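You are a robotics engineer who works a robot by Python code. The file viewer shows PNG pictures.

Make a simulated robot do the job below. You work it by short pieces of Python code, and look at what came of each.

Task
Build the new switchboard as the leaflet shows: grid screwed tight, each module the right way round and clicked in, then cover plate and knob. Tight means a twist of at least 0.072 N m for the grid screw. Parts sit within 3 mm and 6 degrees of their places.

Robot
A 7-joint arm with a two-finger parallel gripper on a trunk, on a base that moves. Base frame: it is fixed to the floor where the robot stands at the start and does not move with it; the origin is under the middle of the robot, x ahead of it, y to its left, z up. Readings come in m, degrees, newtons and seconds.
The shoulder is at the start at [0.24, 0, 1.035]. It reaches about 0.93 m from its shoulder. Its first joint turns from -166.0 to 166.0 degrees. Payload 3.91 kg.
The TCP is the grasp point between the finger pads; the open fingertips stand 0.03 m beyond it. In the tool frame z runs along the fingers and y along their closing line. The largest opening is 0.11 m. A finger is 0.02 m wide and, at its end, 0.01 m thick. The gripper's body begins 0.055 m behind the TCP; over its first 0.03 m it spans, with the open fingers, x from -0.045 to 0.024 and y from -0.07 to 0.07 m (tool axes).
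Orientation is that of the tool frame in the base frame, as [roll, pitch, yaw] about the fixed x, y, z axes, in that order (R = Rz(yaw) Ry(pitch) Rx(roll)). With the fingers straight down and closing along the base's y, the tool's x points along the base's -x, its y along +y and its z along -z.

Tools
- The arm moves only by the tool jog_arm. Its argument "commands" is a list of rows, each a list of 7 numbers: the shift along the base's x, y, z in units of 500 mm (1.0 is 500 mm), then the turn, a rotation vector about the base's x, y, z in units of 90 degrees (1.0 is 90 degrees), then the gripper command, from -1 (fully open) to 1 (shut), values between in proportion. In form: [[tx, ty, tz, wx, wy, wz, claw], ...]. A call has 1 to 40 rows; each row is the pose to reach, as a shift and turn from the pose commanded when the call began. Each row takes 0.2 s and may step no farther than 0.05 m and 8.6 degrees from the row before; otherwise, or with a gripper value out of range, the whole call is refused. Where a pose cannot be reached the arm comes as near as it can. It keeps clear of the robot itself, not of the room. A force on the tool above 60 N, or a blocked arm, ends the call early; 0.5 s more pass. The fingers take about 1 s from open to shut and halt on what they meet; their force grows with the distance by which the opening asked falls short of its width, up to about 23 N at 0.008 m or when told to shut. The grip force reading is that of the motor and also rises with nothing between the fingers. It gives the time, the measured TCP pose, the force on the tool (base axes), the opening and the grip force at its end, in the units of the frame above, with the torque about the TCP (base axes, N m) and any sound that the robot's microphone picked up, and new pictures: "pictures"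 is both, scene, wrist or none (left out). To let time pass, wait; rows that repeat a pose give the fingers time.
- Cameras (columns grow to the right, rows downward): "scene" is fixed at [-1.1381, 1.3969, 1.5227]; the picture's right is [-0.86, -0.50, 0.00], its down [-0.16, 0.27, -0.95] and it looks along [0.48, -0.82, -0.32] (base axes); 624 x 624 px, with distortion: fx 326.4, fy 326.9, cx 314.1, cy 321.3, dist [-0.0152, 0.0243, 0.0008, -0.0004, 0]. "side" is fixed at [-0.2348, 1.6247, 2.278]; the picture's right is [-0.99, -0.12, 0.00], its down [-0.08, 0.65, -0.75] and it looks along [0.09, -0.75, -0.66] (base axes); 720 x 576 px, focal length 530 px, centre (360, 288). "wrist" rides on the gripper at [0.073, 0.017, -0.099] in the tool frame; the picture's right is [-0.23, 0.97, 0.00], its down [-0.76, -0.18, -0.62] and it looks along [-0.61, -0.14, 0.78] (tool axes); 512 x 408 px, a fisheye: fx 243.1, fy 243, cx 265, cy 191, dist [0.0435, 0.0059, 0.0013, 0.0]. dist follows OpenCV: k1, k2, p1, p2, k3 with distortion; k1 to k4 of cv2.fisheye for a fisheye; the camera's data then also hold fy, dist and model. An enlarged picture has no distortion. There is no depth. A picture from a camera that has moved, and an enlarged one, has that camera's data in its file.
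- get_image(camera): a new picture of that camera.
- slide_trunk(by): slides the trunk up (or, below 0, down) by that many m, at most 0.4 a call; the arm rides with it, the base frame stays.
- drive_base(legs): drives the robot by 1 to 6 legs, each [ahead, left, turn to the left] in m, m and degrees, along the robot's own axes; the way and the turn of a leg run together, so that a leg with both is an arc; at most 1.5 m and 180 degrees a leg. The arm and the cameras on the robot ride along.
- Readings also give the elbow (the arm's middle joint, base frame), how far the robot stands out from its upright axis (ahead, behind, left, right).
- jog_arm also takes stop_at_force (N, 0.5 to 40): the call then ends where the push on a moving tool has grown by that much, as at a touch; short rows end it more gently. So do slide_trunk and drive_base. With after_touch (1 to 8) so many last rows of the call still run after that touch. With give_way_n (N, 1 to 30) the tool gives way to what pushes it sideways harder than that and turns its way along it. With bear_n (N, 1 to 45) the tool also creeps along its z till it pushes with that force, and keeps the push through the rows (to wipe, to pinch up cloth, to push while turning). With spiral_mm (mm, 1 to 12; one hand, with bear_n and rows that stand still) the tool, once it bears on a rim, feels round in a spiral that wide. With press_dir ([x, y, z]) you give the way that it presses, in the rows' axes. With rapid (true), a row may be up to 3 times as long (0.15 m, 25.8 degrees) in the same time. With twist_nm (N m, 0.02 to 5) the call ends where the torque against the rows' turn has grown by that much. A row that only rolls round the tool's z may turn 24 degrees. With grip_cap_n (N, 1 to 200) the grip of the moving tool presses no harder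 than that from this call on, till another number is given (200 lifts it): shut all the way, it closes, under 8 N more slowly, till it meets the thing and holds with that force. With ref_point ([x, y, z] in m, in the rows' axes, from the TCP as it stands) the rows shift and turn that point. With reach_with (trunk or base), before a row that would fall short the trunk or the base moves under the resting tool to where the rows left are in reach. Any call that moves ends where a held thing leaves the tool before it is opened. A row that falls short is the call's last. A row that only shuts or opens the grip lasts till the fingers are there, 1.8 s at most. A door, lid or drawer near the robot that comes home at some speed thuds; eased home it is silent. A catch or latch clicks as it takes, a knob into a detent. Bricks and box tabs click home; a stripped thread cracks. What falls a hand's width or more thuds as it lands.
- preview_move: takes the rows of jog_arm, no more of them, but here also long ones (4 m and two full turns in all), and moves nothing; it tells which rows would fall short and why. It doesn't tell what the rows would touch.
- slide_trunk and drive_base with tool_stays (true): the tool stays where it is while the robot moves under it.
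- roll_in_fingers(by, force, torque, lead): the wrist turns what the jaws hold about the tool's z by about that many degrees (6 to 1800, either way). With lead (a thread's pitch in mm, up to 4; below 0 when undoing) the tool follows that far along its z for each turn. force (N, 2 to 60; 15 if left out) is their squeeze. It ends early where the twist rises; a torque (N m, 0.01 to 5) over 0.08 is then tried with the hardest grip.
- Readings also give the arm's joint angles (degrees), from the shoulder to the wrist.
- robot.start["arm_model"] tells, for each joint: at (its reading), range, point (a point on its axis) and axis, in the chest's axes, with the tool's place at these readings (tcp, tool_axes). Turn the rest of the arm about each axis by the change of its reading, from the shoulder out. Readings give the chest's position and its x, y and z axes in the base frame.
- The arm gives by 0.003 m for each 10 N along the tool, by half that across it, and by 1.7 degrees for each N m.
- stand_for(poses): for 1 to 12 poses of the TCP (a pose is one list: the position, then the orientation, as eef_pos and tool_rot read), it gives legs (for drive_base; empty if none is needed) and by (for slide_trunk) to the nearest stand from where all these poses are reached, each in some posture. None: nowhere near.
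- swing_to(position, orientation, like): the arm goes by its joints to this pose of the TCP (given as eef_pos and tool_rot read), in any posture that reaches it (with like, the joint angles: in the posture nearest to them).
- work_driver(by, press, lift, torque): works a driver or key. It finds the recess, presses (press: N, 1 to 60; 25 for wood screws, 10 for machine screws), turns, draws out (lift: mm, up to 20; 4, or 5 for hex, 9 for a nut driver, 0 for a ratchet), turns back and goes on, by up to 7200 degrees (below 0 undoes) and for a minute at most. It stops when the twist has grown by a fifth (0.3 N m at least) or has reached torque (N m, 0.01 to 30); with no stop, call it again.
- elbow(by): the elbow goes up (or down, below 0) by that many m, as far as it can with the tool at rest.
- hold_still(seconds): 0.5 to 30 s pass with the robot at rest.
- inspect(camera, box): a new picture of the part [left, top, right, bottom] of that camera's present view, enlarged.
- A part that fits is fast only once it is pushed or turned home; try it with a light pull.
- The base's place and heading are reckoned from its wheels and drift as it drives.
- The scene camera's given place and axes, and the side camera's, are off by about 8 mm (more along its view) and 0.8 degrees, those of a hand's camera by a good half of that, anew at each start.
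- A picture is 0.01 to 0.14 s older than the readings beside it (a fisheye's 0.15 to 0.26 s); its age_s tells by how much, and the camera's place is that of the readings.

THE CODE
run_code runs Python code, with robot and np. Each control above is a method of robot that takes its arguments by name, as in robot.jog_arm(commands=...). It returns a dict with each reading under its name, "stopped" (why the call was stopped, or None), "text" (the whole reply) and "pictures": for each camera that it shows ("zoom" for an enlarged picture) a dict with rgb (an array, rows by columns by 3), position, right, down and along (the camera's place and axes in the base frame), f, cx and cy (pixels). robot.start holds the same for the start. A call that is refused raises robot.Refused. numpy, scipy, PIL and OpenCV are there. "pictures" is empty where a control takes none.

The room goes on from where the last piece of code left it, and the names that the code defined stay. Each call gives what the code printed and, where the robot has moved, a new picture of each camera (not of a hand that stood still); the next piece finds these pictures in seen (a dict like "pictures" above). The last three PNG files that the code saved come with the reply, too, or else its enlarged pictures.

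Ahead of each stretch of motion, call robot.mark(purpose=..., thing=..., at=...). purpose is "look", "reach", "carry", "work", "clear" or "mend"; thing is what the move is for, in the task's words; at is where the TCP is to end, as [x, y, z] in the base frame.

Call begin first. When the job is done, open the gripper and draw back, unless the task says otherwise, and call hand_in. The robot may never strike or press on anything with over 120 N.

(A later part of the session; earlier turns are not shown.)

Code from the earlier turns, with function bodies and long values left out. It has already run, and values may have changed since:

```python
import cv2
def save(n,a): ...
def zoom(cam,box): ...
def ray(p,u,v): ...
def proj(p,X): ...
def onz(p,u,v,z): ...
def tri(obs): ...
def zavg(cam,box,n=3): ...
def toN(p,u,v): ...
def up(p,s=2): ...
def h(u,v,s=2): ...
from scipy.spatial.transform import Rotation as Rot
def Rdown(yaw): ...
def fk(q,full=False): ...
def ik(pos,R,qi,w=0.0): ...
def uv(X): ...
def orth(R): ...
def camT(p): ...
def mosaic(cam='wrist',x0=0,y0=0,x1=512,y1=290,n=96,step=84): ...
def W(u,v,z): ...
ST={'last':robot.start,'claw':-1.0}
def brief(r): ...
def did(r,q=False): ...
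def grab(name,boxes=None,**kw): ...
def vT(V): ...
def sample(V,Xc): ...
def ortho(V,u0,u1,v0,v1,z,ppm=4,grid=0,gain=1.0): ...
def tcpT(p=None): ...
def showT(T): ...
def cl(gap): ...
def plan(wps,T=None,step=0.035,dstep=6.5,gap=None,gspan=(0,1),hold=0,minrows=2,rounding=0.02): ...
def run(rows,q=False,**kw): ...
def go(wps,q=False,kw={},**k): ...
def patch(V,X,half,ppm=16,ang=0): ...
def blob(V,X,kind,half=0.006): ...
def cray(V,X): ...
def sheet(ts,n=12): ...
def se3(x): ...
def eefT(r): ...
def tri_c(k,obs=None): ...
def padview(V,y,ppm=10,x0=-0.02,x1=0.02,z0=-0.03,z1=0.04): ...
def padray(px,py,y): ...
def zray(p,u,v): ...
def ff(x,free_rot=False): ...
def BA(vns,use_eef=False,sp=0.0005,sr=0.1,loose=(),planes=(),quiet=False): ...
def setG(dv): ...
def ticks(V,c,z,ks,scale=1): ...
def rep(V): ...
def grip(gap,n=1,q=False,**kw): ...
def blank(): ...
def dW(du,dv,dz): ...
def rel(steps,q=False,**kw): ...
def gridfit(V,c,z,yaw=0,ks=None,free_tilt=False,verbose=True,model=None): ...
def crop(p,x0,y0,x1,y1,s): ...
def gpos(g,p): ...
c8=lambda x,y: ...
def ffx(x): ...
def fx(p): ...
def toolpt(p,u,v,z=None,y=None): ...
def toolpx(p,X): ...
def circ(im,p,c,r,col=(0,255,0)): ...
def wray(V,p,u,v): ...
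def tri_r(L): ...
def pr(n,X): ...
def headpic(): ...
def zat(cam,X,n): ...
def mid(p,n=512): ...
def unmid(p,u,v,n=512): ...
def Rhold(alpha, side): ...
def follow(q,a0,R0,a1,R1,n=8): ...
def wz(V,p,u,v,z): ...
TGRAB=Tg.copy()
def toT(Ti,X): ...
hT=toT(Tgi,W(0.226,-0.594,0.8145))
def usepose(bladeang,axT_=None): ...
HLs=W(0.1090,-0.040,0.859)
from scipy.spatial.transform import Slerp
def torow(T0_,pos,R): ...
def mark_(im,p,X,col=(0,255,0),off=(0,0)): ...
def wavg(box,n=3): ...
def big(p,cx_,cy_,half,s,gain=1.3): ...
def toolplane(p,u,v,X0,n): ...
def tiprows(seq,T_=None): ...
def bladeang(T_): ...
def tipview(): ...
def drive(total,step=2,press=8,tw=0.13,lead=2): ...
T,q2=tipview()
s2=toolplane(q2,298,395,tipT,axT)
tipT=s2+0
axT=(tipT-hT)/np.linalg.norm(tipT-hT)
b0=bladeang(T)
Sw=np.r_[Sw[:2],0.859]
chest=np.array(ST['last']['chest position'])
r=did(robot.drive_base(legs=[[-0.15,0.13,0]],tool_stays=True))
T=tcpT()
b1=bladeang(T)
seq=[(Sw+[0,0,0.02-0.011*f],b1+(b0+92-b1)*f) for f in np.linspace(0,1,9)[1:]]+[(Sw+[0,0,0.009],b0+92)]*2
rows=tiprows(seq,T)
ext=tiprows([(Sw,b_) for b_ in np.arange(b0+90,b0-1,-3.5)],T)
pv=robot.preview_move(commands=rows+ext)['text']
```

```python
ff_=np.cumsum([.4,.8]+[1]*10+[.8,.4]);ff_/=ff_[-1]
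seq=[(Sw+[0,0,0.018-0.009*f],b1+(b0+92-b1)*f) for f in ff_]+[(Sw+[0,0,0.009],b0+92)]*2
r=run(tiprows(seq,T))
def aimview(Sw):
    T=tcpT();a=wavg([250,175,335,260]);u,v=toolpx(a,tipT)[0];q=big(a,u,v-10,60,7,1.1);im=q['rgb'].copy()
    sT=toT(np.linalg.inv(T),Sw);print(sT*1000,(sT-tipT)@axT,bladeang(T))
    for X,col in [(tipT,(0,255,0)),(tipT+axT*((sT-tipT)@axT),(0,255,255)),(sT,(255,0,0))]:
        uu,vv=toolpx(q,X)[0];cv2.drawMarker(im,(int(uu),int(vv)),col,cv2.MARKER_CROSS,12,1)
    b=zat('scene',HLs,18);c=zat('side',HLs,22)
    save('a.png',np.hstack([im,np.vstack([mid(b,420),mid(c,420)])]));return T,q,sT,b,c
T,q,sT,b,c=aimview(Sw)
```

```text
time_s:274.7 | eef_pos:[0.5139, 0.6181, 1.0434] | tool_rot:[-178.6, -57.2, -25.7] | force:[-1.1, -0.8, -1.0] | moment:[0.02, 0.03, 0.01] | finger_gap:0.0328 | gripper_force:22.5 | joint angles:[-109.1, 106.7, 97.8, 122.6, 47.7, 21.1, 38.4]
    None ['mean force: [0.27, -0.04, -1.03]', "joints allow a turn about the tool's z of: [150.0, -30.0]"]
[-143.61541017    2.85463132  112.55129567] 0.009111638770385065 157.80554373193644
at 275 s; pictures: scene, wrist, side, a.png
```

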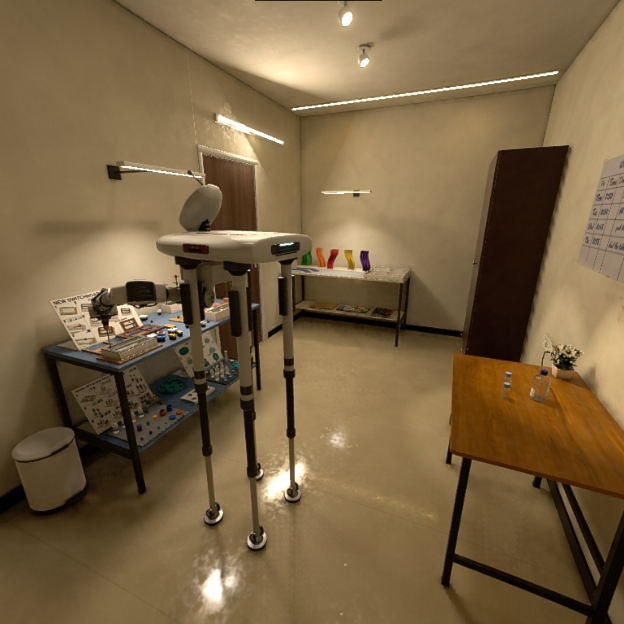

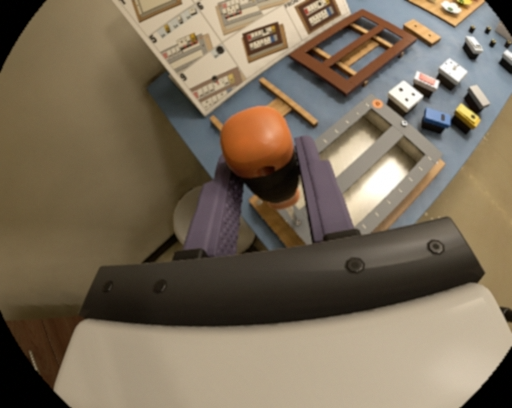

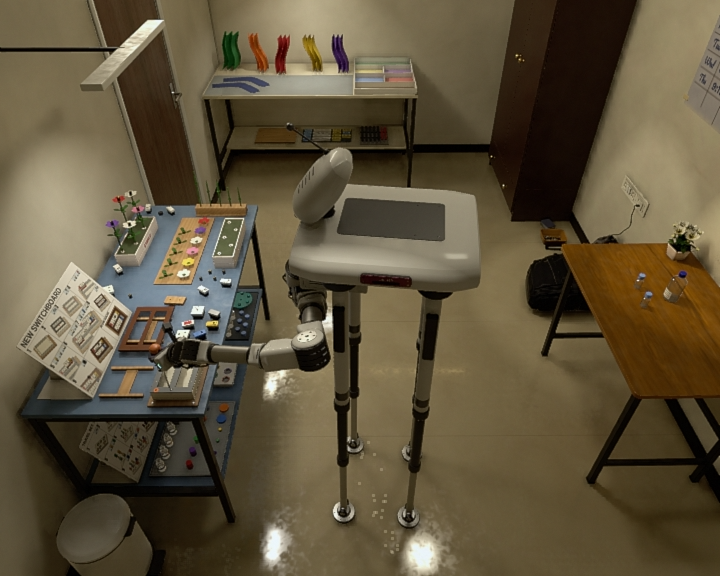

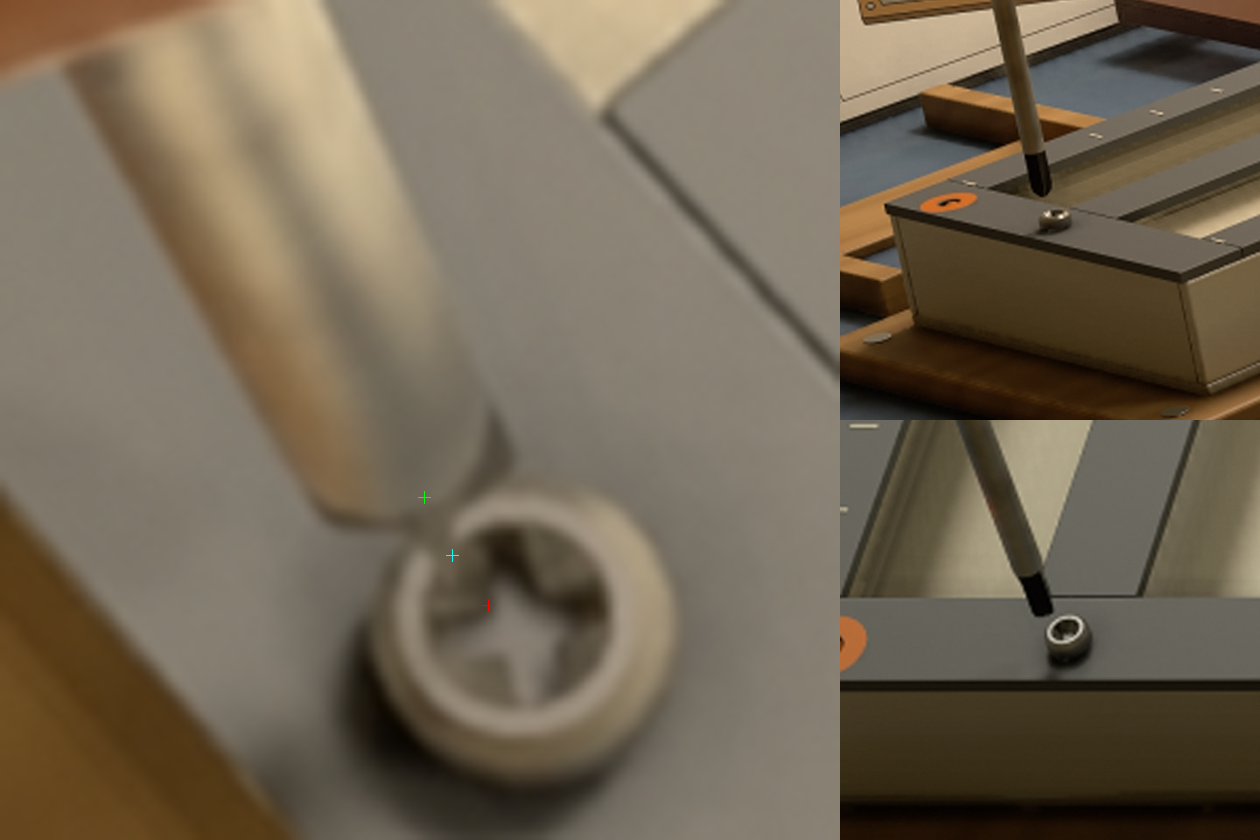

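```python
def bite(px,total):
    global Sw
    s2=toolplane(q,*px,sT,axT);Sw=T[:3,:3]@s2+T[:3,3];t0=T[:3,:3]@tipT+T[:3,3];b0=bladeang(T);pr('screw',Sw);pr('tip',t0)
    seq=[(np.r_[(t0+(Sw-t0)*.6)[:2],t0[2]-0.0015],b0),(np.r_[Sw[:2],t0[2]-0.0035],b0)]+[(np.r_[Sw[:2],t0[2]-0.0035-0.0009*i],b0) for i in range(1,12)]
    r=run(tiprows(seq,T),stop_at_force=4)
    T1,q1=tipview();b1=zat('side',HLs,22);return q1,b1
q1,b1=bite((520,609),90)
save('a.png',np.hstack([q1['rgb'][:576],mid(b1,576)]))
```

```text
screw [109.08 -40.96] 859.0
tip [111.63 -40.54] 868.11
time_s:277.4 | eef_pos:[0.5114, 0.6161, 1.034] | tool_rot:[-178.5, -57.3, -25.8] | force:[0.1, -0.4, 0.1] | moment:[-0.02, -0.03, 0.01] | finger_gap:0.0327 | gripper_force:23.0 | joint angles:[-109.2, 106.0, 98.8, 123.1, 48.4, 20.5, 38.9]
    stopped in row 11: the force on the tool changed by as much as was asked; the commanded pose now lies on the row's line, as far along as the tool got ["joints allow a turn about the tool's z of: [150.0, -40.0]", "stopped in row 11: the force on the tool changed by as much as was asked; the commanded pose now lies on the row's line, as far along as the tool got"]
tip [109.54 -40.11] 860.06
blade 157.7
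at 277 s; pictures: scene, wrist, side, a.png
```

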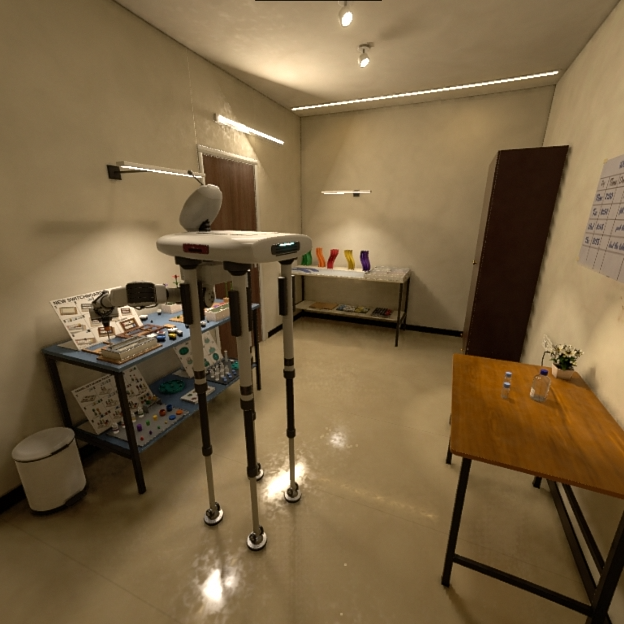

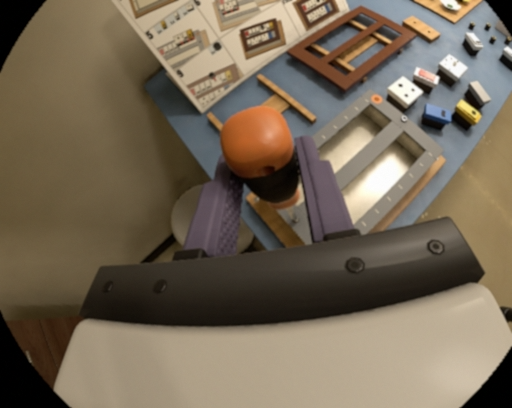

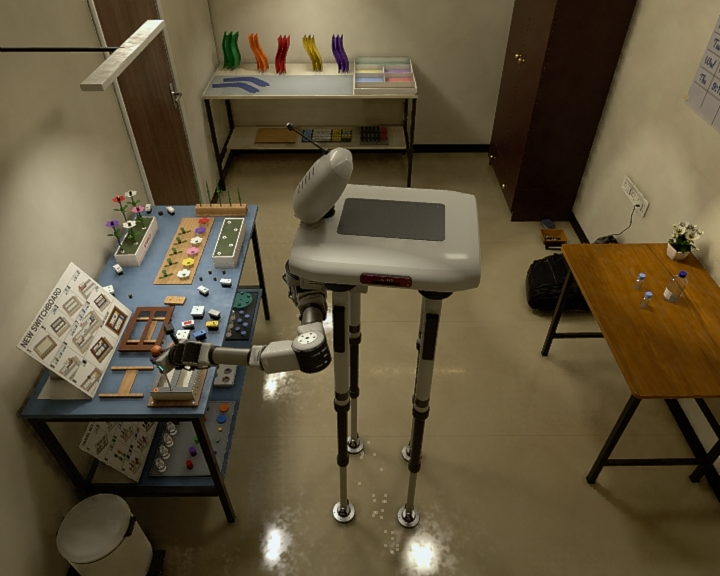

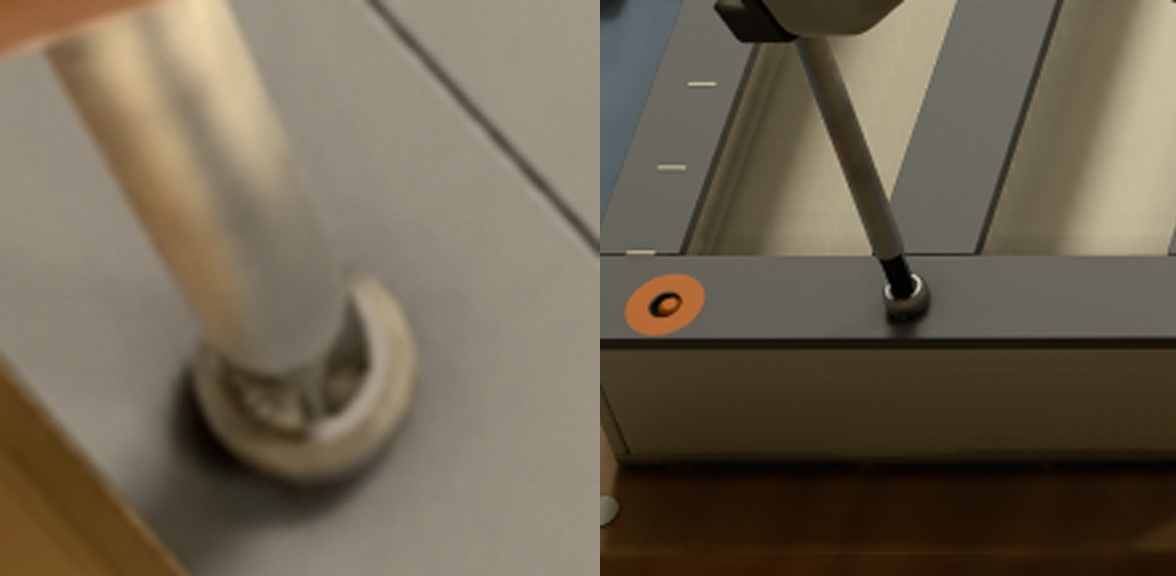

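```python
r=drive(84,step=2.25)
T,q2=tipview();b1=zat('side',HLs,22)
save('a.png',np.hstack([q2['rgb'][:576],mid(b1,576)]))
```

```text
time_s:285.7 | eef_pos:[0.5332, 0.6296, 1.0332] | tool_rot:[-178.5, -57.6, -109.5] | force:[0.2, 2.2, 7.1] | moment:[0.13, -0.02, -0.02] | finger_gap:0.0327 | gripper_force:22.6 | joint angles:[-71.5, 87.8, 86.6, 64.2, 37.8, 112.5, 103.3]
    None ["joints allow a turn about the tool's z of: [70.0, -310.0]"]
tip [107.42 -38.59] 858.6
blade 74.1
at 286 s; pictures: scene, wrist, side, a.png
```

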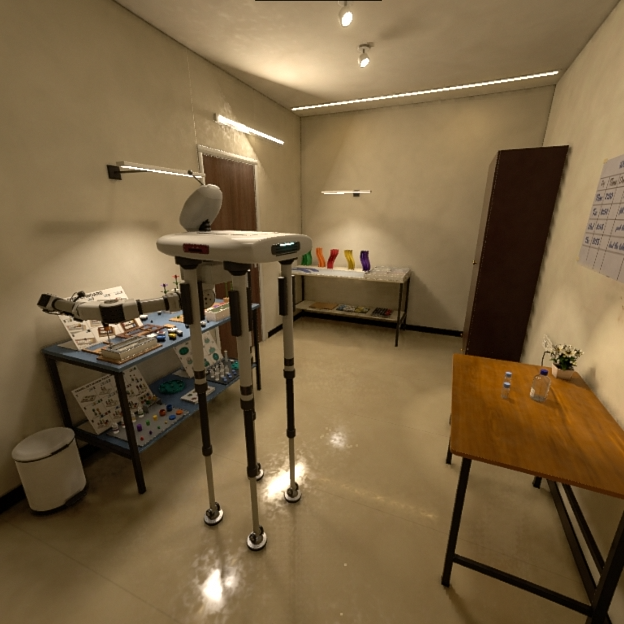

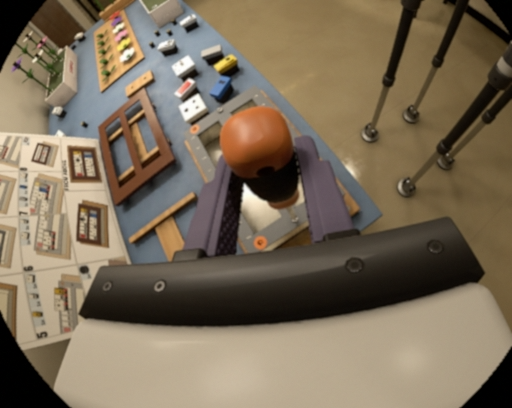

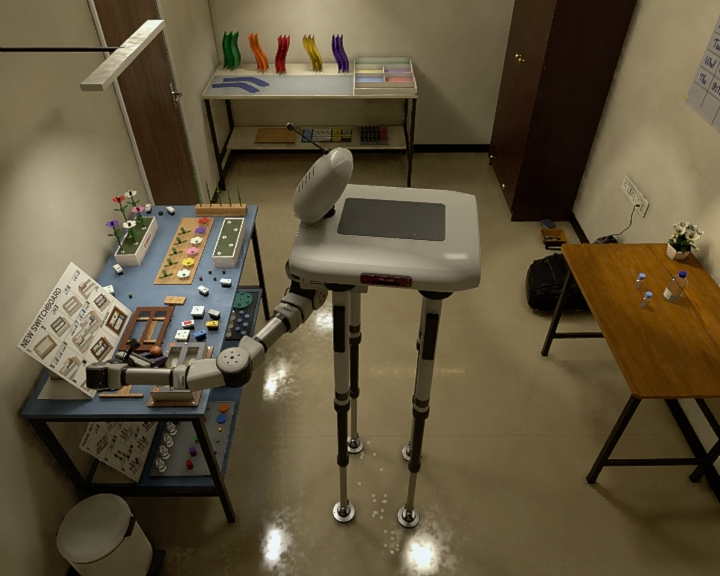

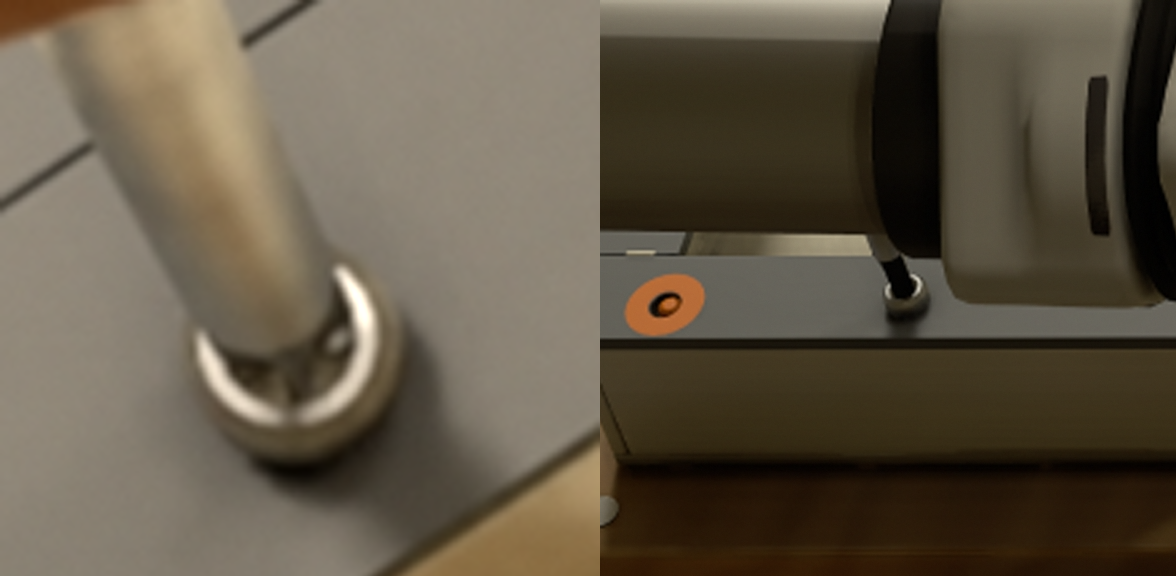

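```python
def zatavg(cam,X,n,k=4):
    u,v=proj(fx(robot.start['pictures'][cam]),X)[0];m=n*(0.8 if cam=='side' else 1)
    return zavg(cam,[int(u-n/2),int(v-m/2),int(u+n/2),int(v+m/2)],k)
ims=[]
for Hc in (W(0.1088,-0.0402,0.855),W(0.1087,-0.2478,0.855)):
    p=zatavg('scene',Hc,18);u,v=proj(fx(p),Hc)[0];qq=big(p,u,v-4,24,10,2.2);im=qq['rgb'].copy()
    for dz in (0,0.004):
        t_=np.linspace(0,2*np.pi,40);cv2.polylines(im,[np.int32(proj(fx(qq),Hc+np.c_[.0045*np.cos(t_),.0045*np.sin(t_),np.full(40,dz)])*16)],True,(0,255,0),1,cv2.LINE_AA,4)
    ims.append(np.vstack([qq['rgb'],im]))
u,v=proj(fx(b),W(0.1088,-0.0402,0.855))[0];qq=big(b,u,v-4,24,10,2.2);ims.append(np.vstack([qq['rgb'],qq['rgb']*0]))
save('a.png',np.hstack(ims))
```

```text
at 286 s; pictures: a.png
```

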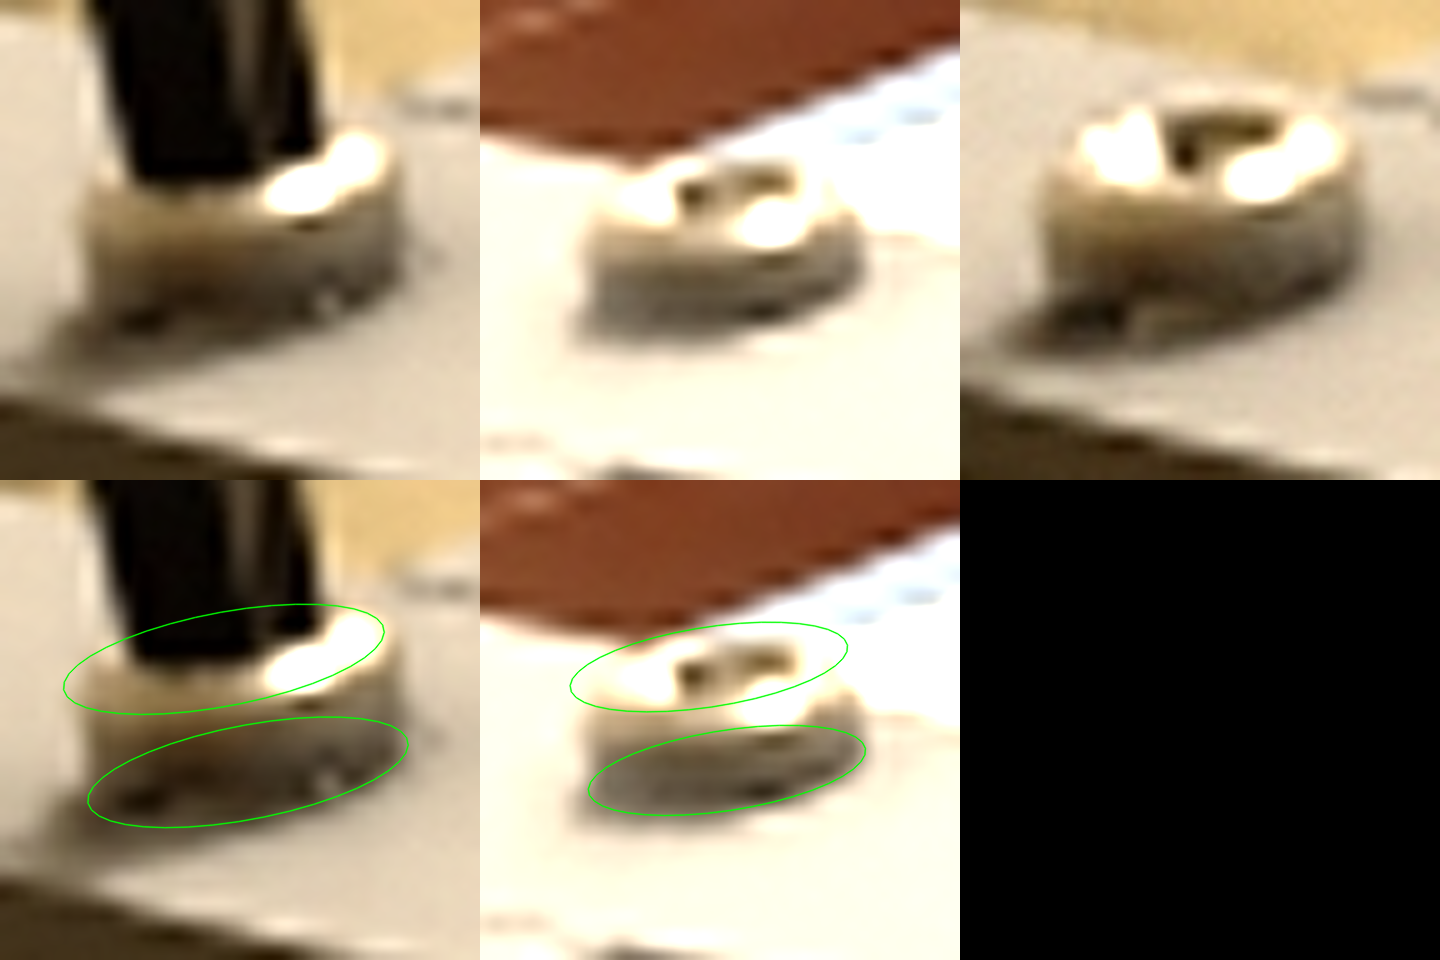

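```python
def rebite(back=90):
    T=tcpT();ref=[float(x) for x in T[:3,:3]@tipT];c_=ST['claw']
    f_=np.cumsum([.5]+[1]*11+[.5]);f_/=f_[-1]
    rows=[[0,0,0.005/.5,0,0,0,c_],[0,0,0.009/.5,0,0,0,c_]]+[[0,0,0.009/.5,0,0,float(back*f/90),c_] for f in f_]+[[0,0,0.0065/.5,0,0,back/90,c_]]
    r=run(rows,q=True,ref_point=ref)
    if r['stopped'] or 'out of reach' in r['text']: brief(r);return None
    r=rel([(0,0,-0.0012*i) for i in range(1,9)],q=True,stop_at_force=4)
    print(r['stopped'] and r['stopped'][:18],r['force'])
    return tipview()[1]
q1=rebite(90)
save('a.png',q1['rgb'])
```

```text
stopped in row 6:  [0.5, -0.5, 0.7]
tip [109.3  -40.67] 861.51
blade 164.0
at 291 s; pictures: scene, wrist, side, a.png
```

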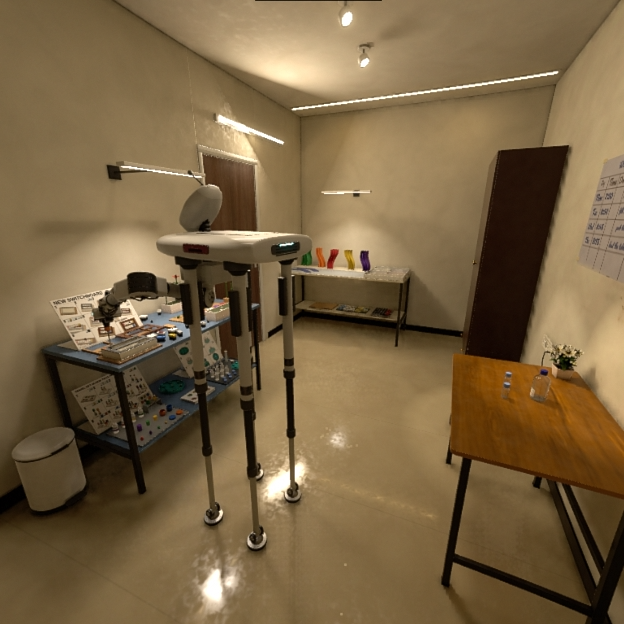

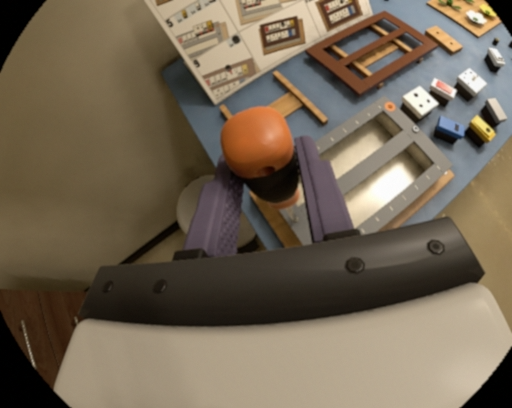

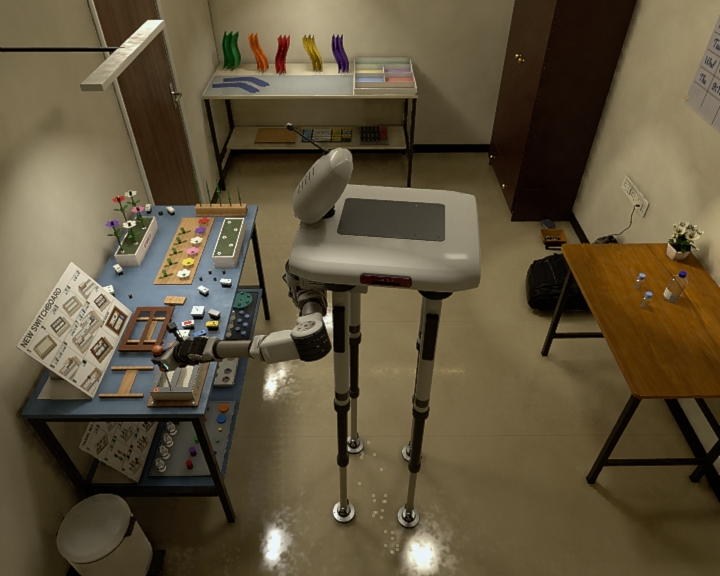

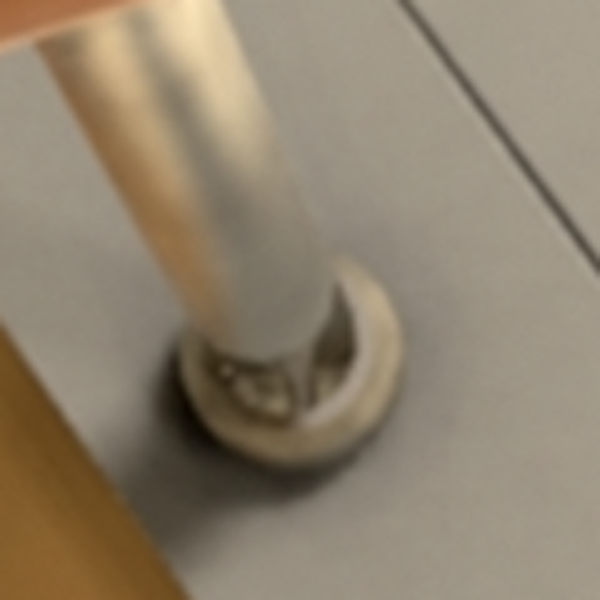

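```python
ims=[]
r=drive(90,step=3,lead=1);ims.append(tipview()[1]['rgb'])
if not r['stopped']:
    q1=rebite(90)
    if q1 is not None:
        ims.append(q1['rgb']);r=drive(90,step=3,lead=1);ims.append(tipview()[1]['rgb'])
Hc=W(0.1088,-0.0402,0.855);p=zatavg('scene',Hc,18);u,v=proj(fx(p),Hc)[0];qq=big(p,u,v-4,24,10,1.8)
save('a.png',np.hstack([i[120:600,60:540] for i in ims]+[qq['rgb']]))
```

```text
time_s:297.9 | eef_pos:[0.5327, 0.6295, 1.0339] | tool_rot:[-178.6, -57.2, -109.4] | force:[-0.5, 2.1, 6.9] | moment:[0.02, 0.12, -0.01] | finger_gap:0.0325 | gripper_force:22.1 | joint angles:[-71.6, 86.3, 83.9, 64.5, 40.1, 113.3, 101.9]
    None ["joints allow a turn about the tool's z of: [70.0, -310.0]"]
tip [108.39 -37.55] 859.53
blade 74.1
stopped in row 4:  [-1.0, -0.1, 0.4]
tip [107.47 -41.69] 861.78
blade 163.9
time_s:309.4 | eef_pos:[0.5331, 0.6275, 1.0332] | tool_rot:[-179.3, -57.0, -108.8] | force:[-1.4, 0.5, 4.1] | moment:[0.11, 0.2, 0.0] | finger_gap:0.0326 | gripper_force:22.0 | joint angles:[-71.5, 87.0, 84.6, 64.9, 39.3, 112.9, 101.4]
    None ["joints allow a turn about the tool's z of: [70.0, -310.0]"]
tip [106.86 -39.5 ] 859.96
blade 74.1
at 309 s; pictures: scene, wrist, side, a.png
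```

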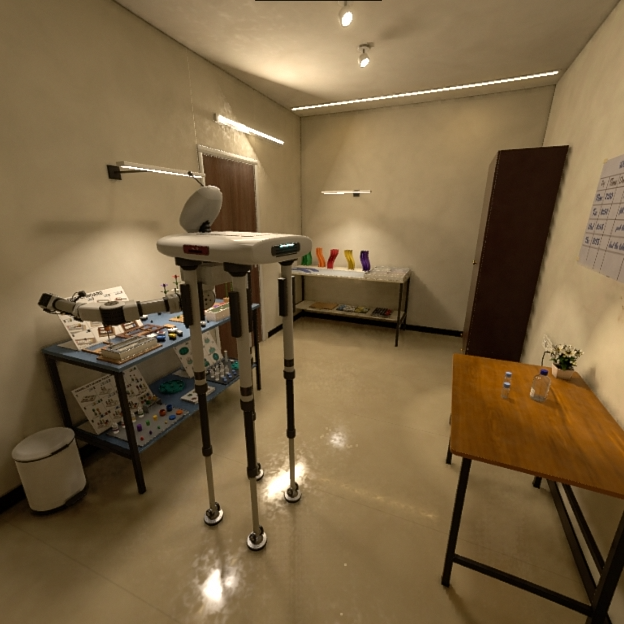

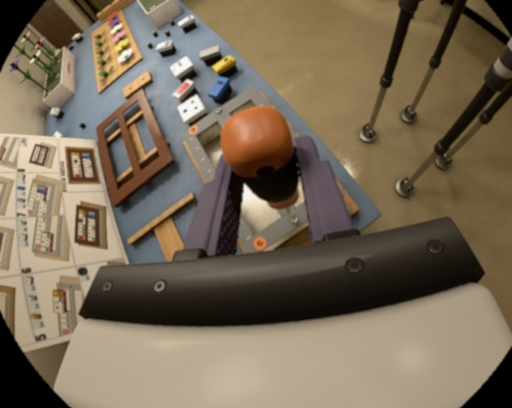

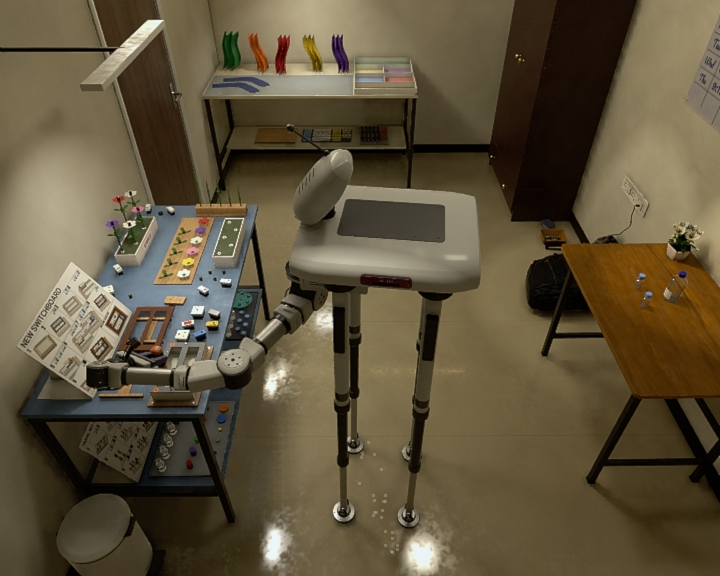

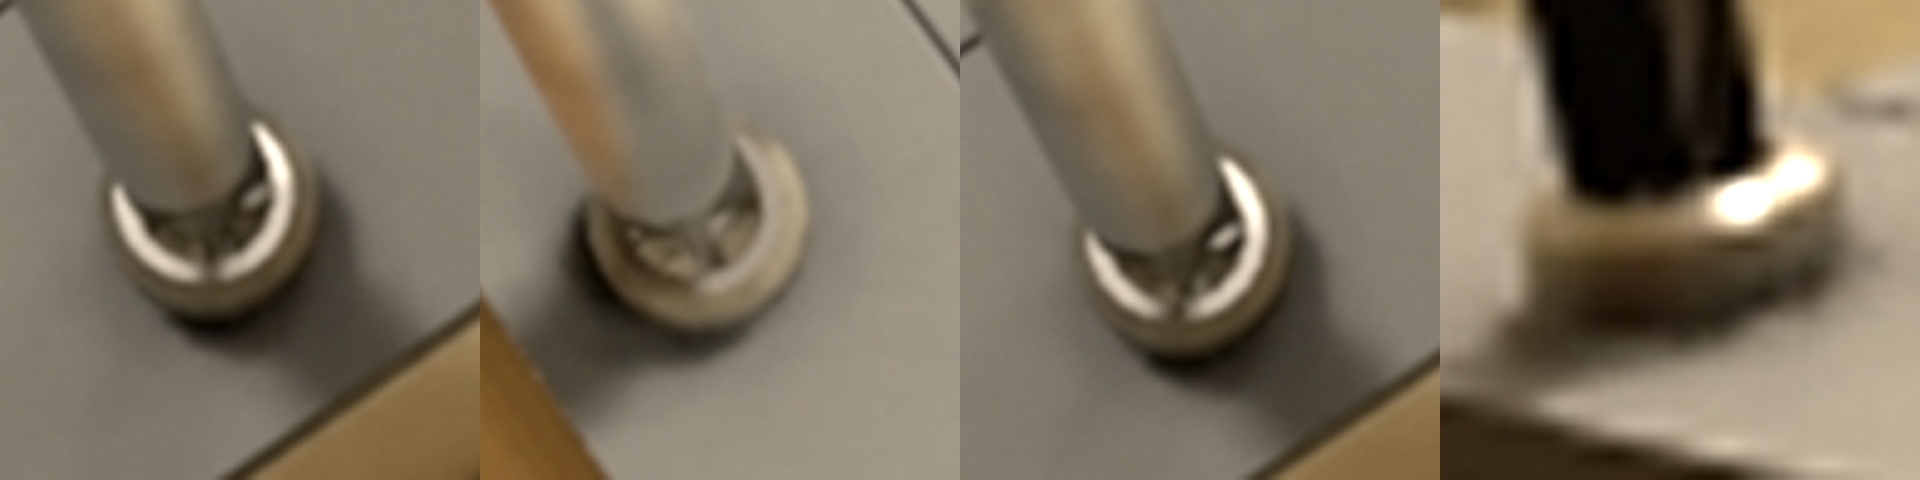

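```python
ims=[]
for i in range(2):
    q1=rebite(90)
    if q1 is None: break
    ims.append(q1['rgb']);r=drive(90,step=2.5,lead=1);ims.append(tipview()[1]['rgb'])
    if r['stopped']: break
p=zatavg('scene',Hc,18);u,v=proj(fx(p),Hc)[0];qq=big(p,u,v-4,24,10,1.8)
save('a.png',cv2.resize(np.hstack([i[120:600,60:540] for i in ims]+[qq['rgb']]),None,fx=.7,fy=.7,interpolation=cv2.INTER_AREA))
```

```text
stopped in row 6:  [0.7, -0.3, 1.1]
tip [108.07 -41.37] 860.68
blade 163.8
time_s:322.9 | eef_pos:[0.5343, 0.6299, 1.0345] | tool_rot:[-178.8, -57.3, -109.5] | force:[0.5, 0.2, 5.9] | moment:[-0.07, 0.02, 0.01] | finger_gap:0.0326 | gripper_force:21.9 | joint angles:[-70.9, 83.9, 79.8, 64.2, 43.2, 115.4, 99.7]
    None ["joints allow a turn about the tool's z of: [70.0, -310.0]"]
tip [107.33 -39.55] 860.59
blade 73.8
stopped in row 4:  [0.6, -1.4, -1.6]
tip [108.29 -39.46] 861.2
blade 163.9
time_s:336.3 | eef_pos:[0.5326, 0.6289, 1.0332] | tool_rot:[-178.2, -57.3, -109.7] | force:[-0.1, 1.1, 6.4] | moment:[0.06, 0.0, 0.11] | finger_gap:0.0322 | gripper_force:21.1 | joint angles:[-71.5, 84.4, 81.0, 64.8, 42.4, 114.3, 100.4]
    None ["joints allow a turn about the tool's z of: [70.0, -310.0]"]
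tip [108.52 -38.58] 860.4
blade 74.2
at 336 s; pictures: scene, wrist, side, a.png
```

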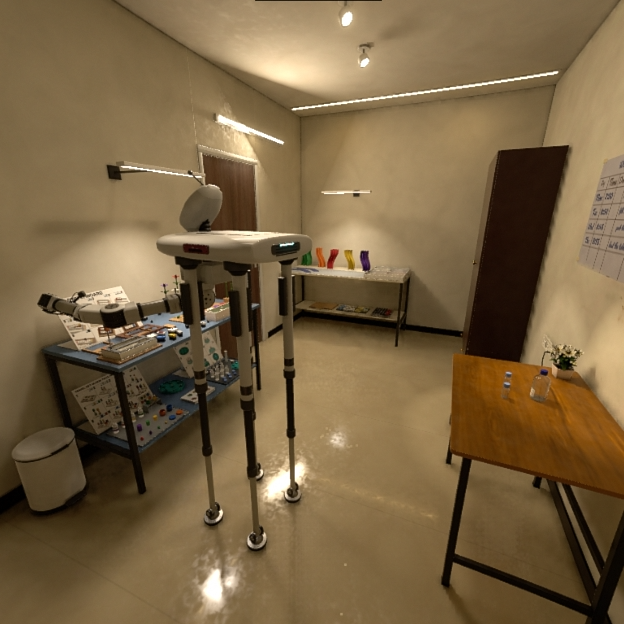

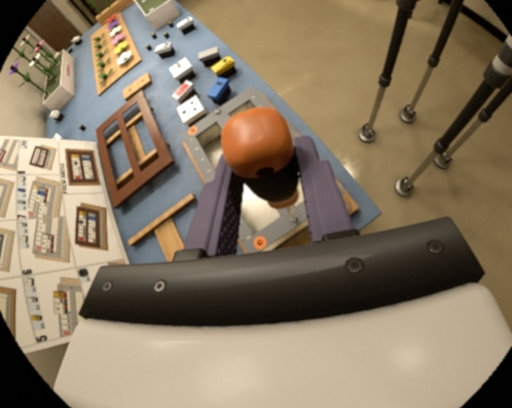

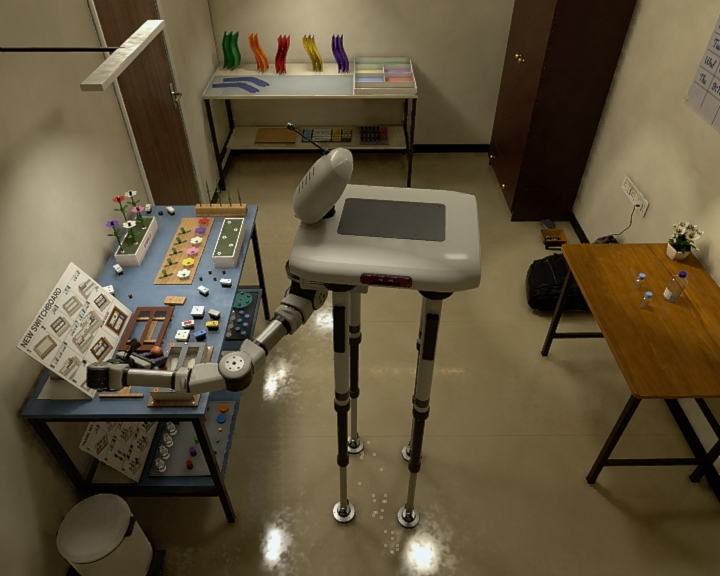

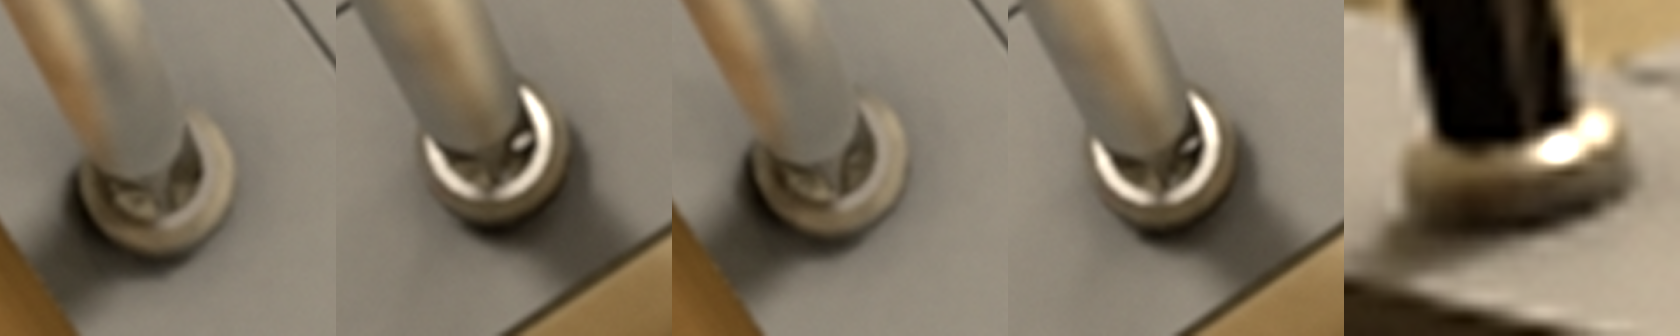

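```python
def mom(n=5):
    ms=[];fs=[]
    for i in range(n):
        r=robot.hold_still(seconds=0.5);ms.append(r['moment']);fs.append(r['mean force'])
    ms=np.array(ms);fs=np.array(fs);T=tcpT();rt=T[:3,:3]@tipT
    print('Mz',ms[:,2],'about driver axis',(ms[:,2]-np.cross(rt,fs)[:,2]).mean().round(3),'F',fs.mean(0).round(1));ST['last']=r
mom(4)
```

```text
Mz [0.08 0.06 0.02 0.04] about driver axis 0.051 F [0.2 1.  7.1]
at 338 s; pictures: scene, wrist, side
```

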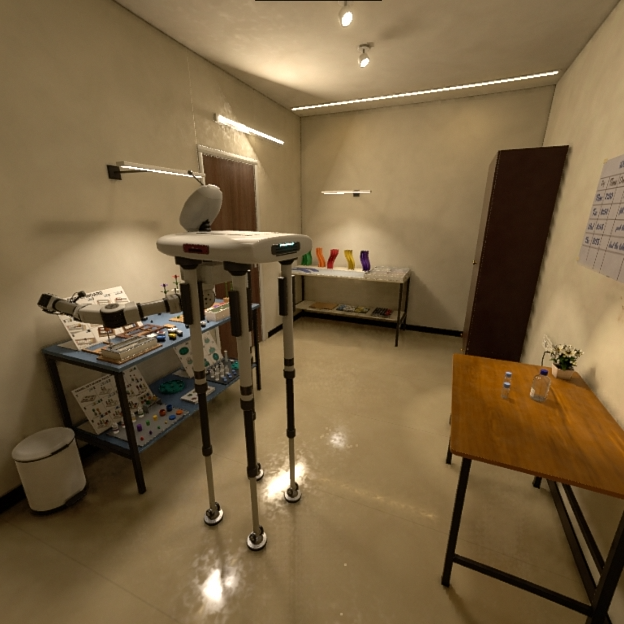

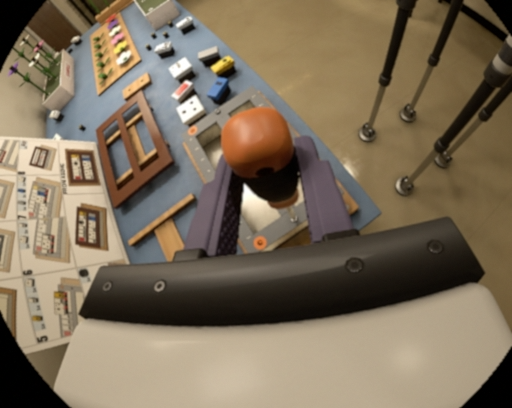

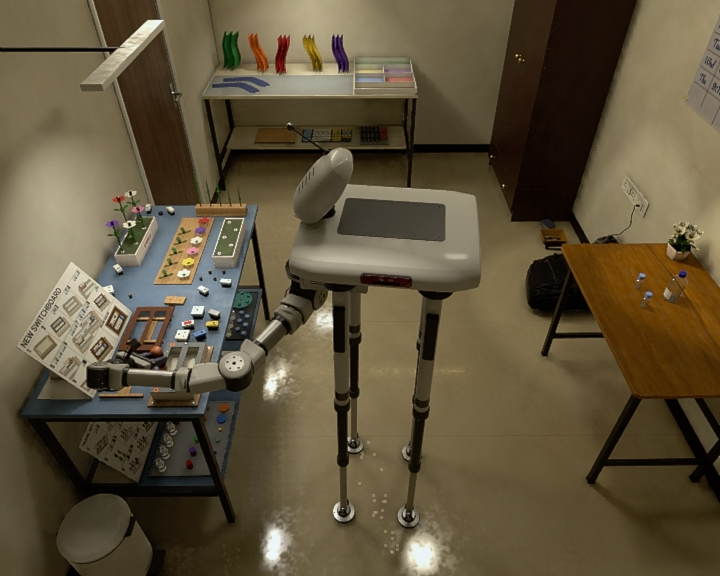

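```python
T=tcpT();t0=T[:3,:3]@tipT+T[:3,3];b0=bladeang(T)
print(robot.preview_move(commands=tiprows([(t0,b0-2*i) for i in range(1,13)],T))['text'])
r=drive(22,step=2,tw=0.11,lead=0);T,q2=tipview();save('a.png',q2['rgb'][120:600,60:540])
```

```text
would fall short: row 12 (row 12: joint 3, 6 at its end (1 is at the shoulder); short by 0.003 m and 4.0 degrees; no clear posture reaches the last pose from here; it does with the base 0.1 m ahead and 0.0 to the left; it does with the tool turned by [-6.0, -6.0, 13.0] degrees about the base axes; with reach_with the robot looks for a place from which the rows are in reach)
time_s:340.6 | eef_pos:[0.5345, 0.6291, 1.0339] | tool_rot:[-178.3, -57.7, -119.2] | force:[-2.0, -0.1, 1.5] | moment:[-0.08, 0.18, 0.01] | finger_gap:0.0322 | gripper_force:21.2 | joint angles:[-65.7, 97.3, 103.1, 58.8, 27.8, 115.1, 118.6]
    stopped in row 7: the torque grew by the amount asked; the commanded pose is now the measured one ["joints allow a turn about the tool's z of: [50.0, -310.0]", 'stopped in row 7: the torque grew by the amount asked; the commanded pose is now the measured one']
tip [107.31 -38.68] 860.96
blade 64.5
at 341 s; pictures: scene, wrist, side, a.png
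```

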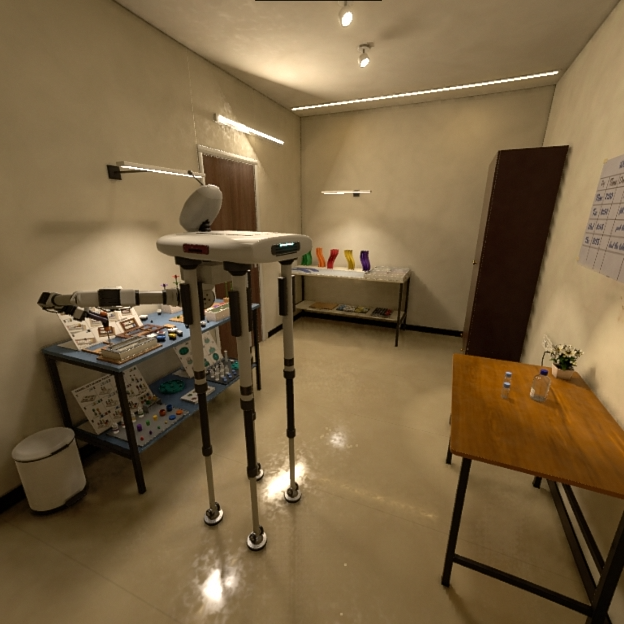

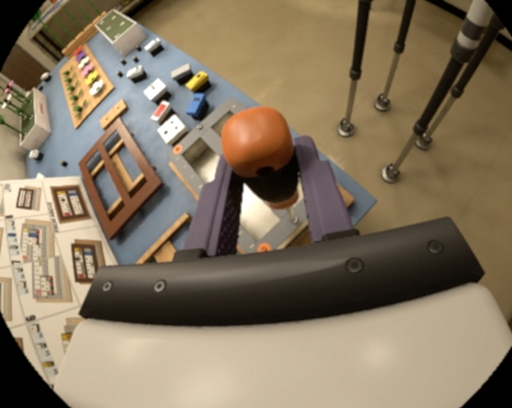

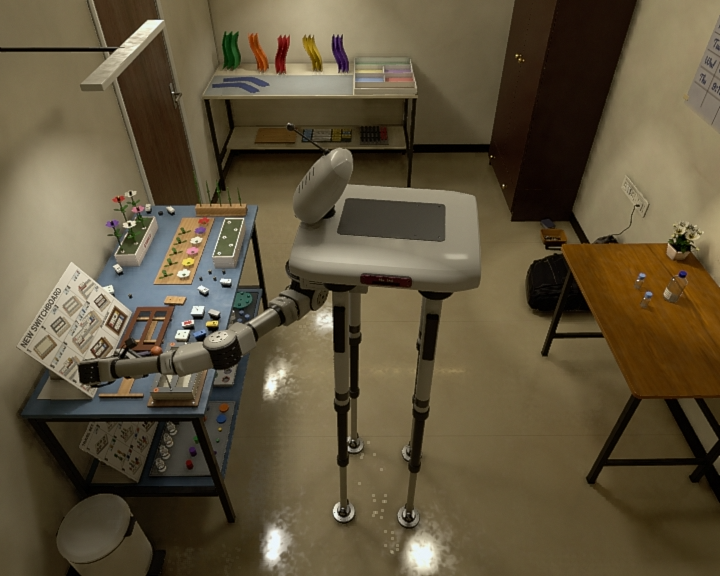

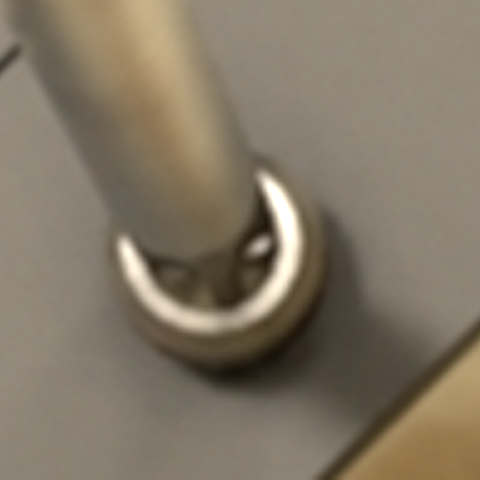

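```python
T=tcpT();p=T[:3,3];Rg=Rot.from_matrix(TGRAB[:3,:3]);pg=TGRAB[:3,3]
Rm=usepose(105);sl=Slerp([0,1],Rot.concatenate([Rg,Rm]))
wps=[(p+[0,0,0.012],None),(p+[0,0,0.03],None),(W(0.12,-0.24,1.07),Rm),(pg+dW(-0.03,0.08,0.17),sl(0.35)),(pg+dW(-0.003,0,0.06),Rg),(pg+[0,0,0.012],None)]
rows=plan(wps,T=T,step=0.035,dstep=6.5,rounding=0.012,hold=2)
for w in rows[::2]:
    X=p+np.array(w[:3])*.5+(Rot.from_rotvec(np.array(w[3:6])*np.pi/2)*Rot.from_matrix(T[:3,:3])).apply(tipT);print((uv(X)*1000).round(),round(X[2]*1000),end='; ')
pv=robot.preview_move(commands=rows[:40])['text'];print(len(rows),pv)
if pv.startswith('every'):
    robot.mark(purpose='carry',thing='screwdriver',at=pg.tolist())
    r=run(rows);print(showT(tcpT()),(tcpT()[:3,3]-pg)*1000)
```

```text
[107. -39.] 873; [110. -81.] 892; [ 114. -150.] 894; [ 119. -219.] 896; [ 133. -268.] 893; [ 163. -293.] 884; [ 195. -321.] 880; [ 228. -353.] 881; [ 261. -389.] 885; [ 293. -430.] 893; [ 323. -474.] 902; [ 346. -506.] 892; [ 365. -542.] 881; [ 380. -582.] 871; [ 386. -597.] 831; [ 387. -597.] 819; 32 every row is in reach
time_s:347.0 | eef_pos:[0.7064, 0.0723, 0.8447] | tool_rot:[-179.9, 30.0, -173.8] | force:[0.5, -0.3, -0.9] | moment:[-0.02, 0.07, 0.01] | finger_gap:0.0322 | gripper_force:21.1 | joint angles:[2.2, 100.4, 125.5, 73.5, 102.5, 55.7, 88.7]
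    None ['mean force: [-0.14, 0.28, -0.63]', "joints allow a turn about the tool's z of: [80.0, -290.0]"]
uv [ 0.2173 -0.5949] z 0.8457 xyz [0.7074 0.0736 0.8457] rpy [-179.99   30.05 -173.89] [ 1.69338611 -0.09250862 12.15948557]
at 347 s; pictures: scene, wrist, side
```

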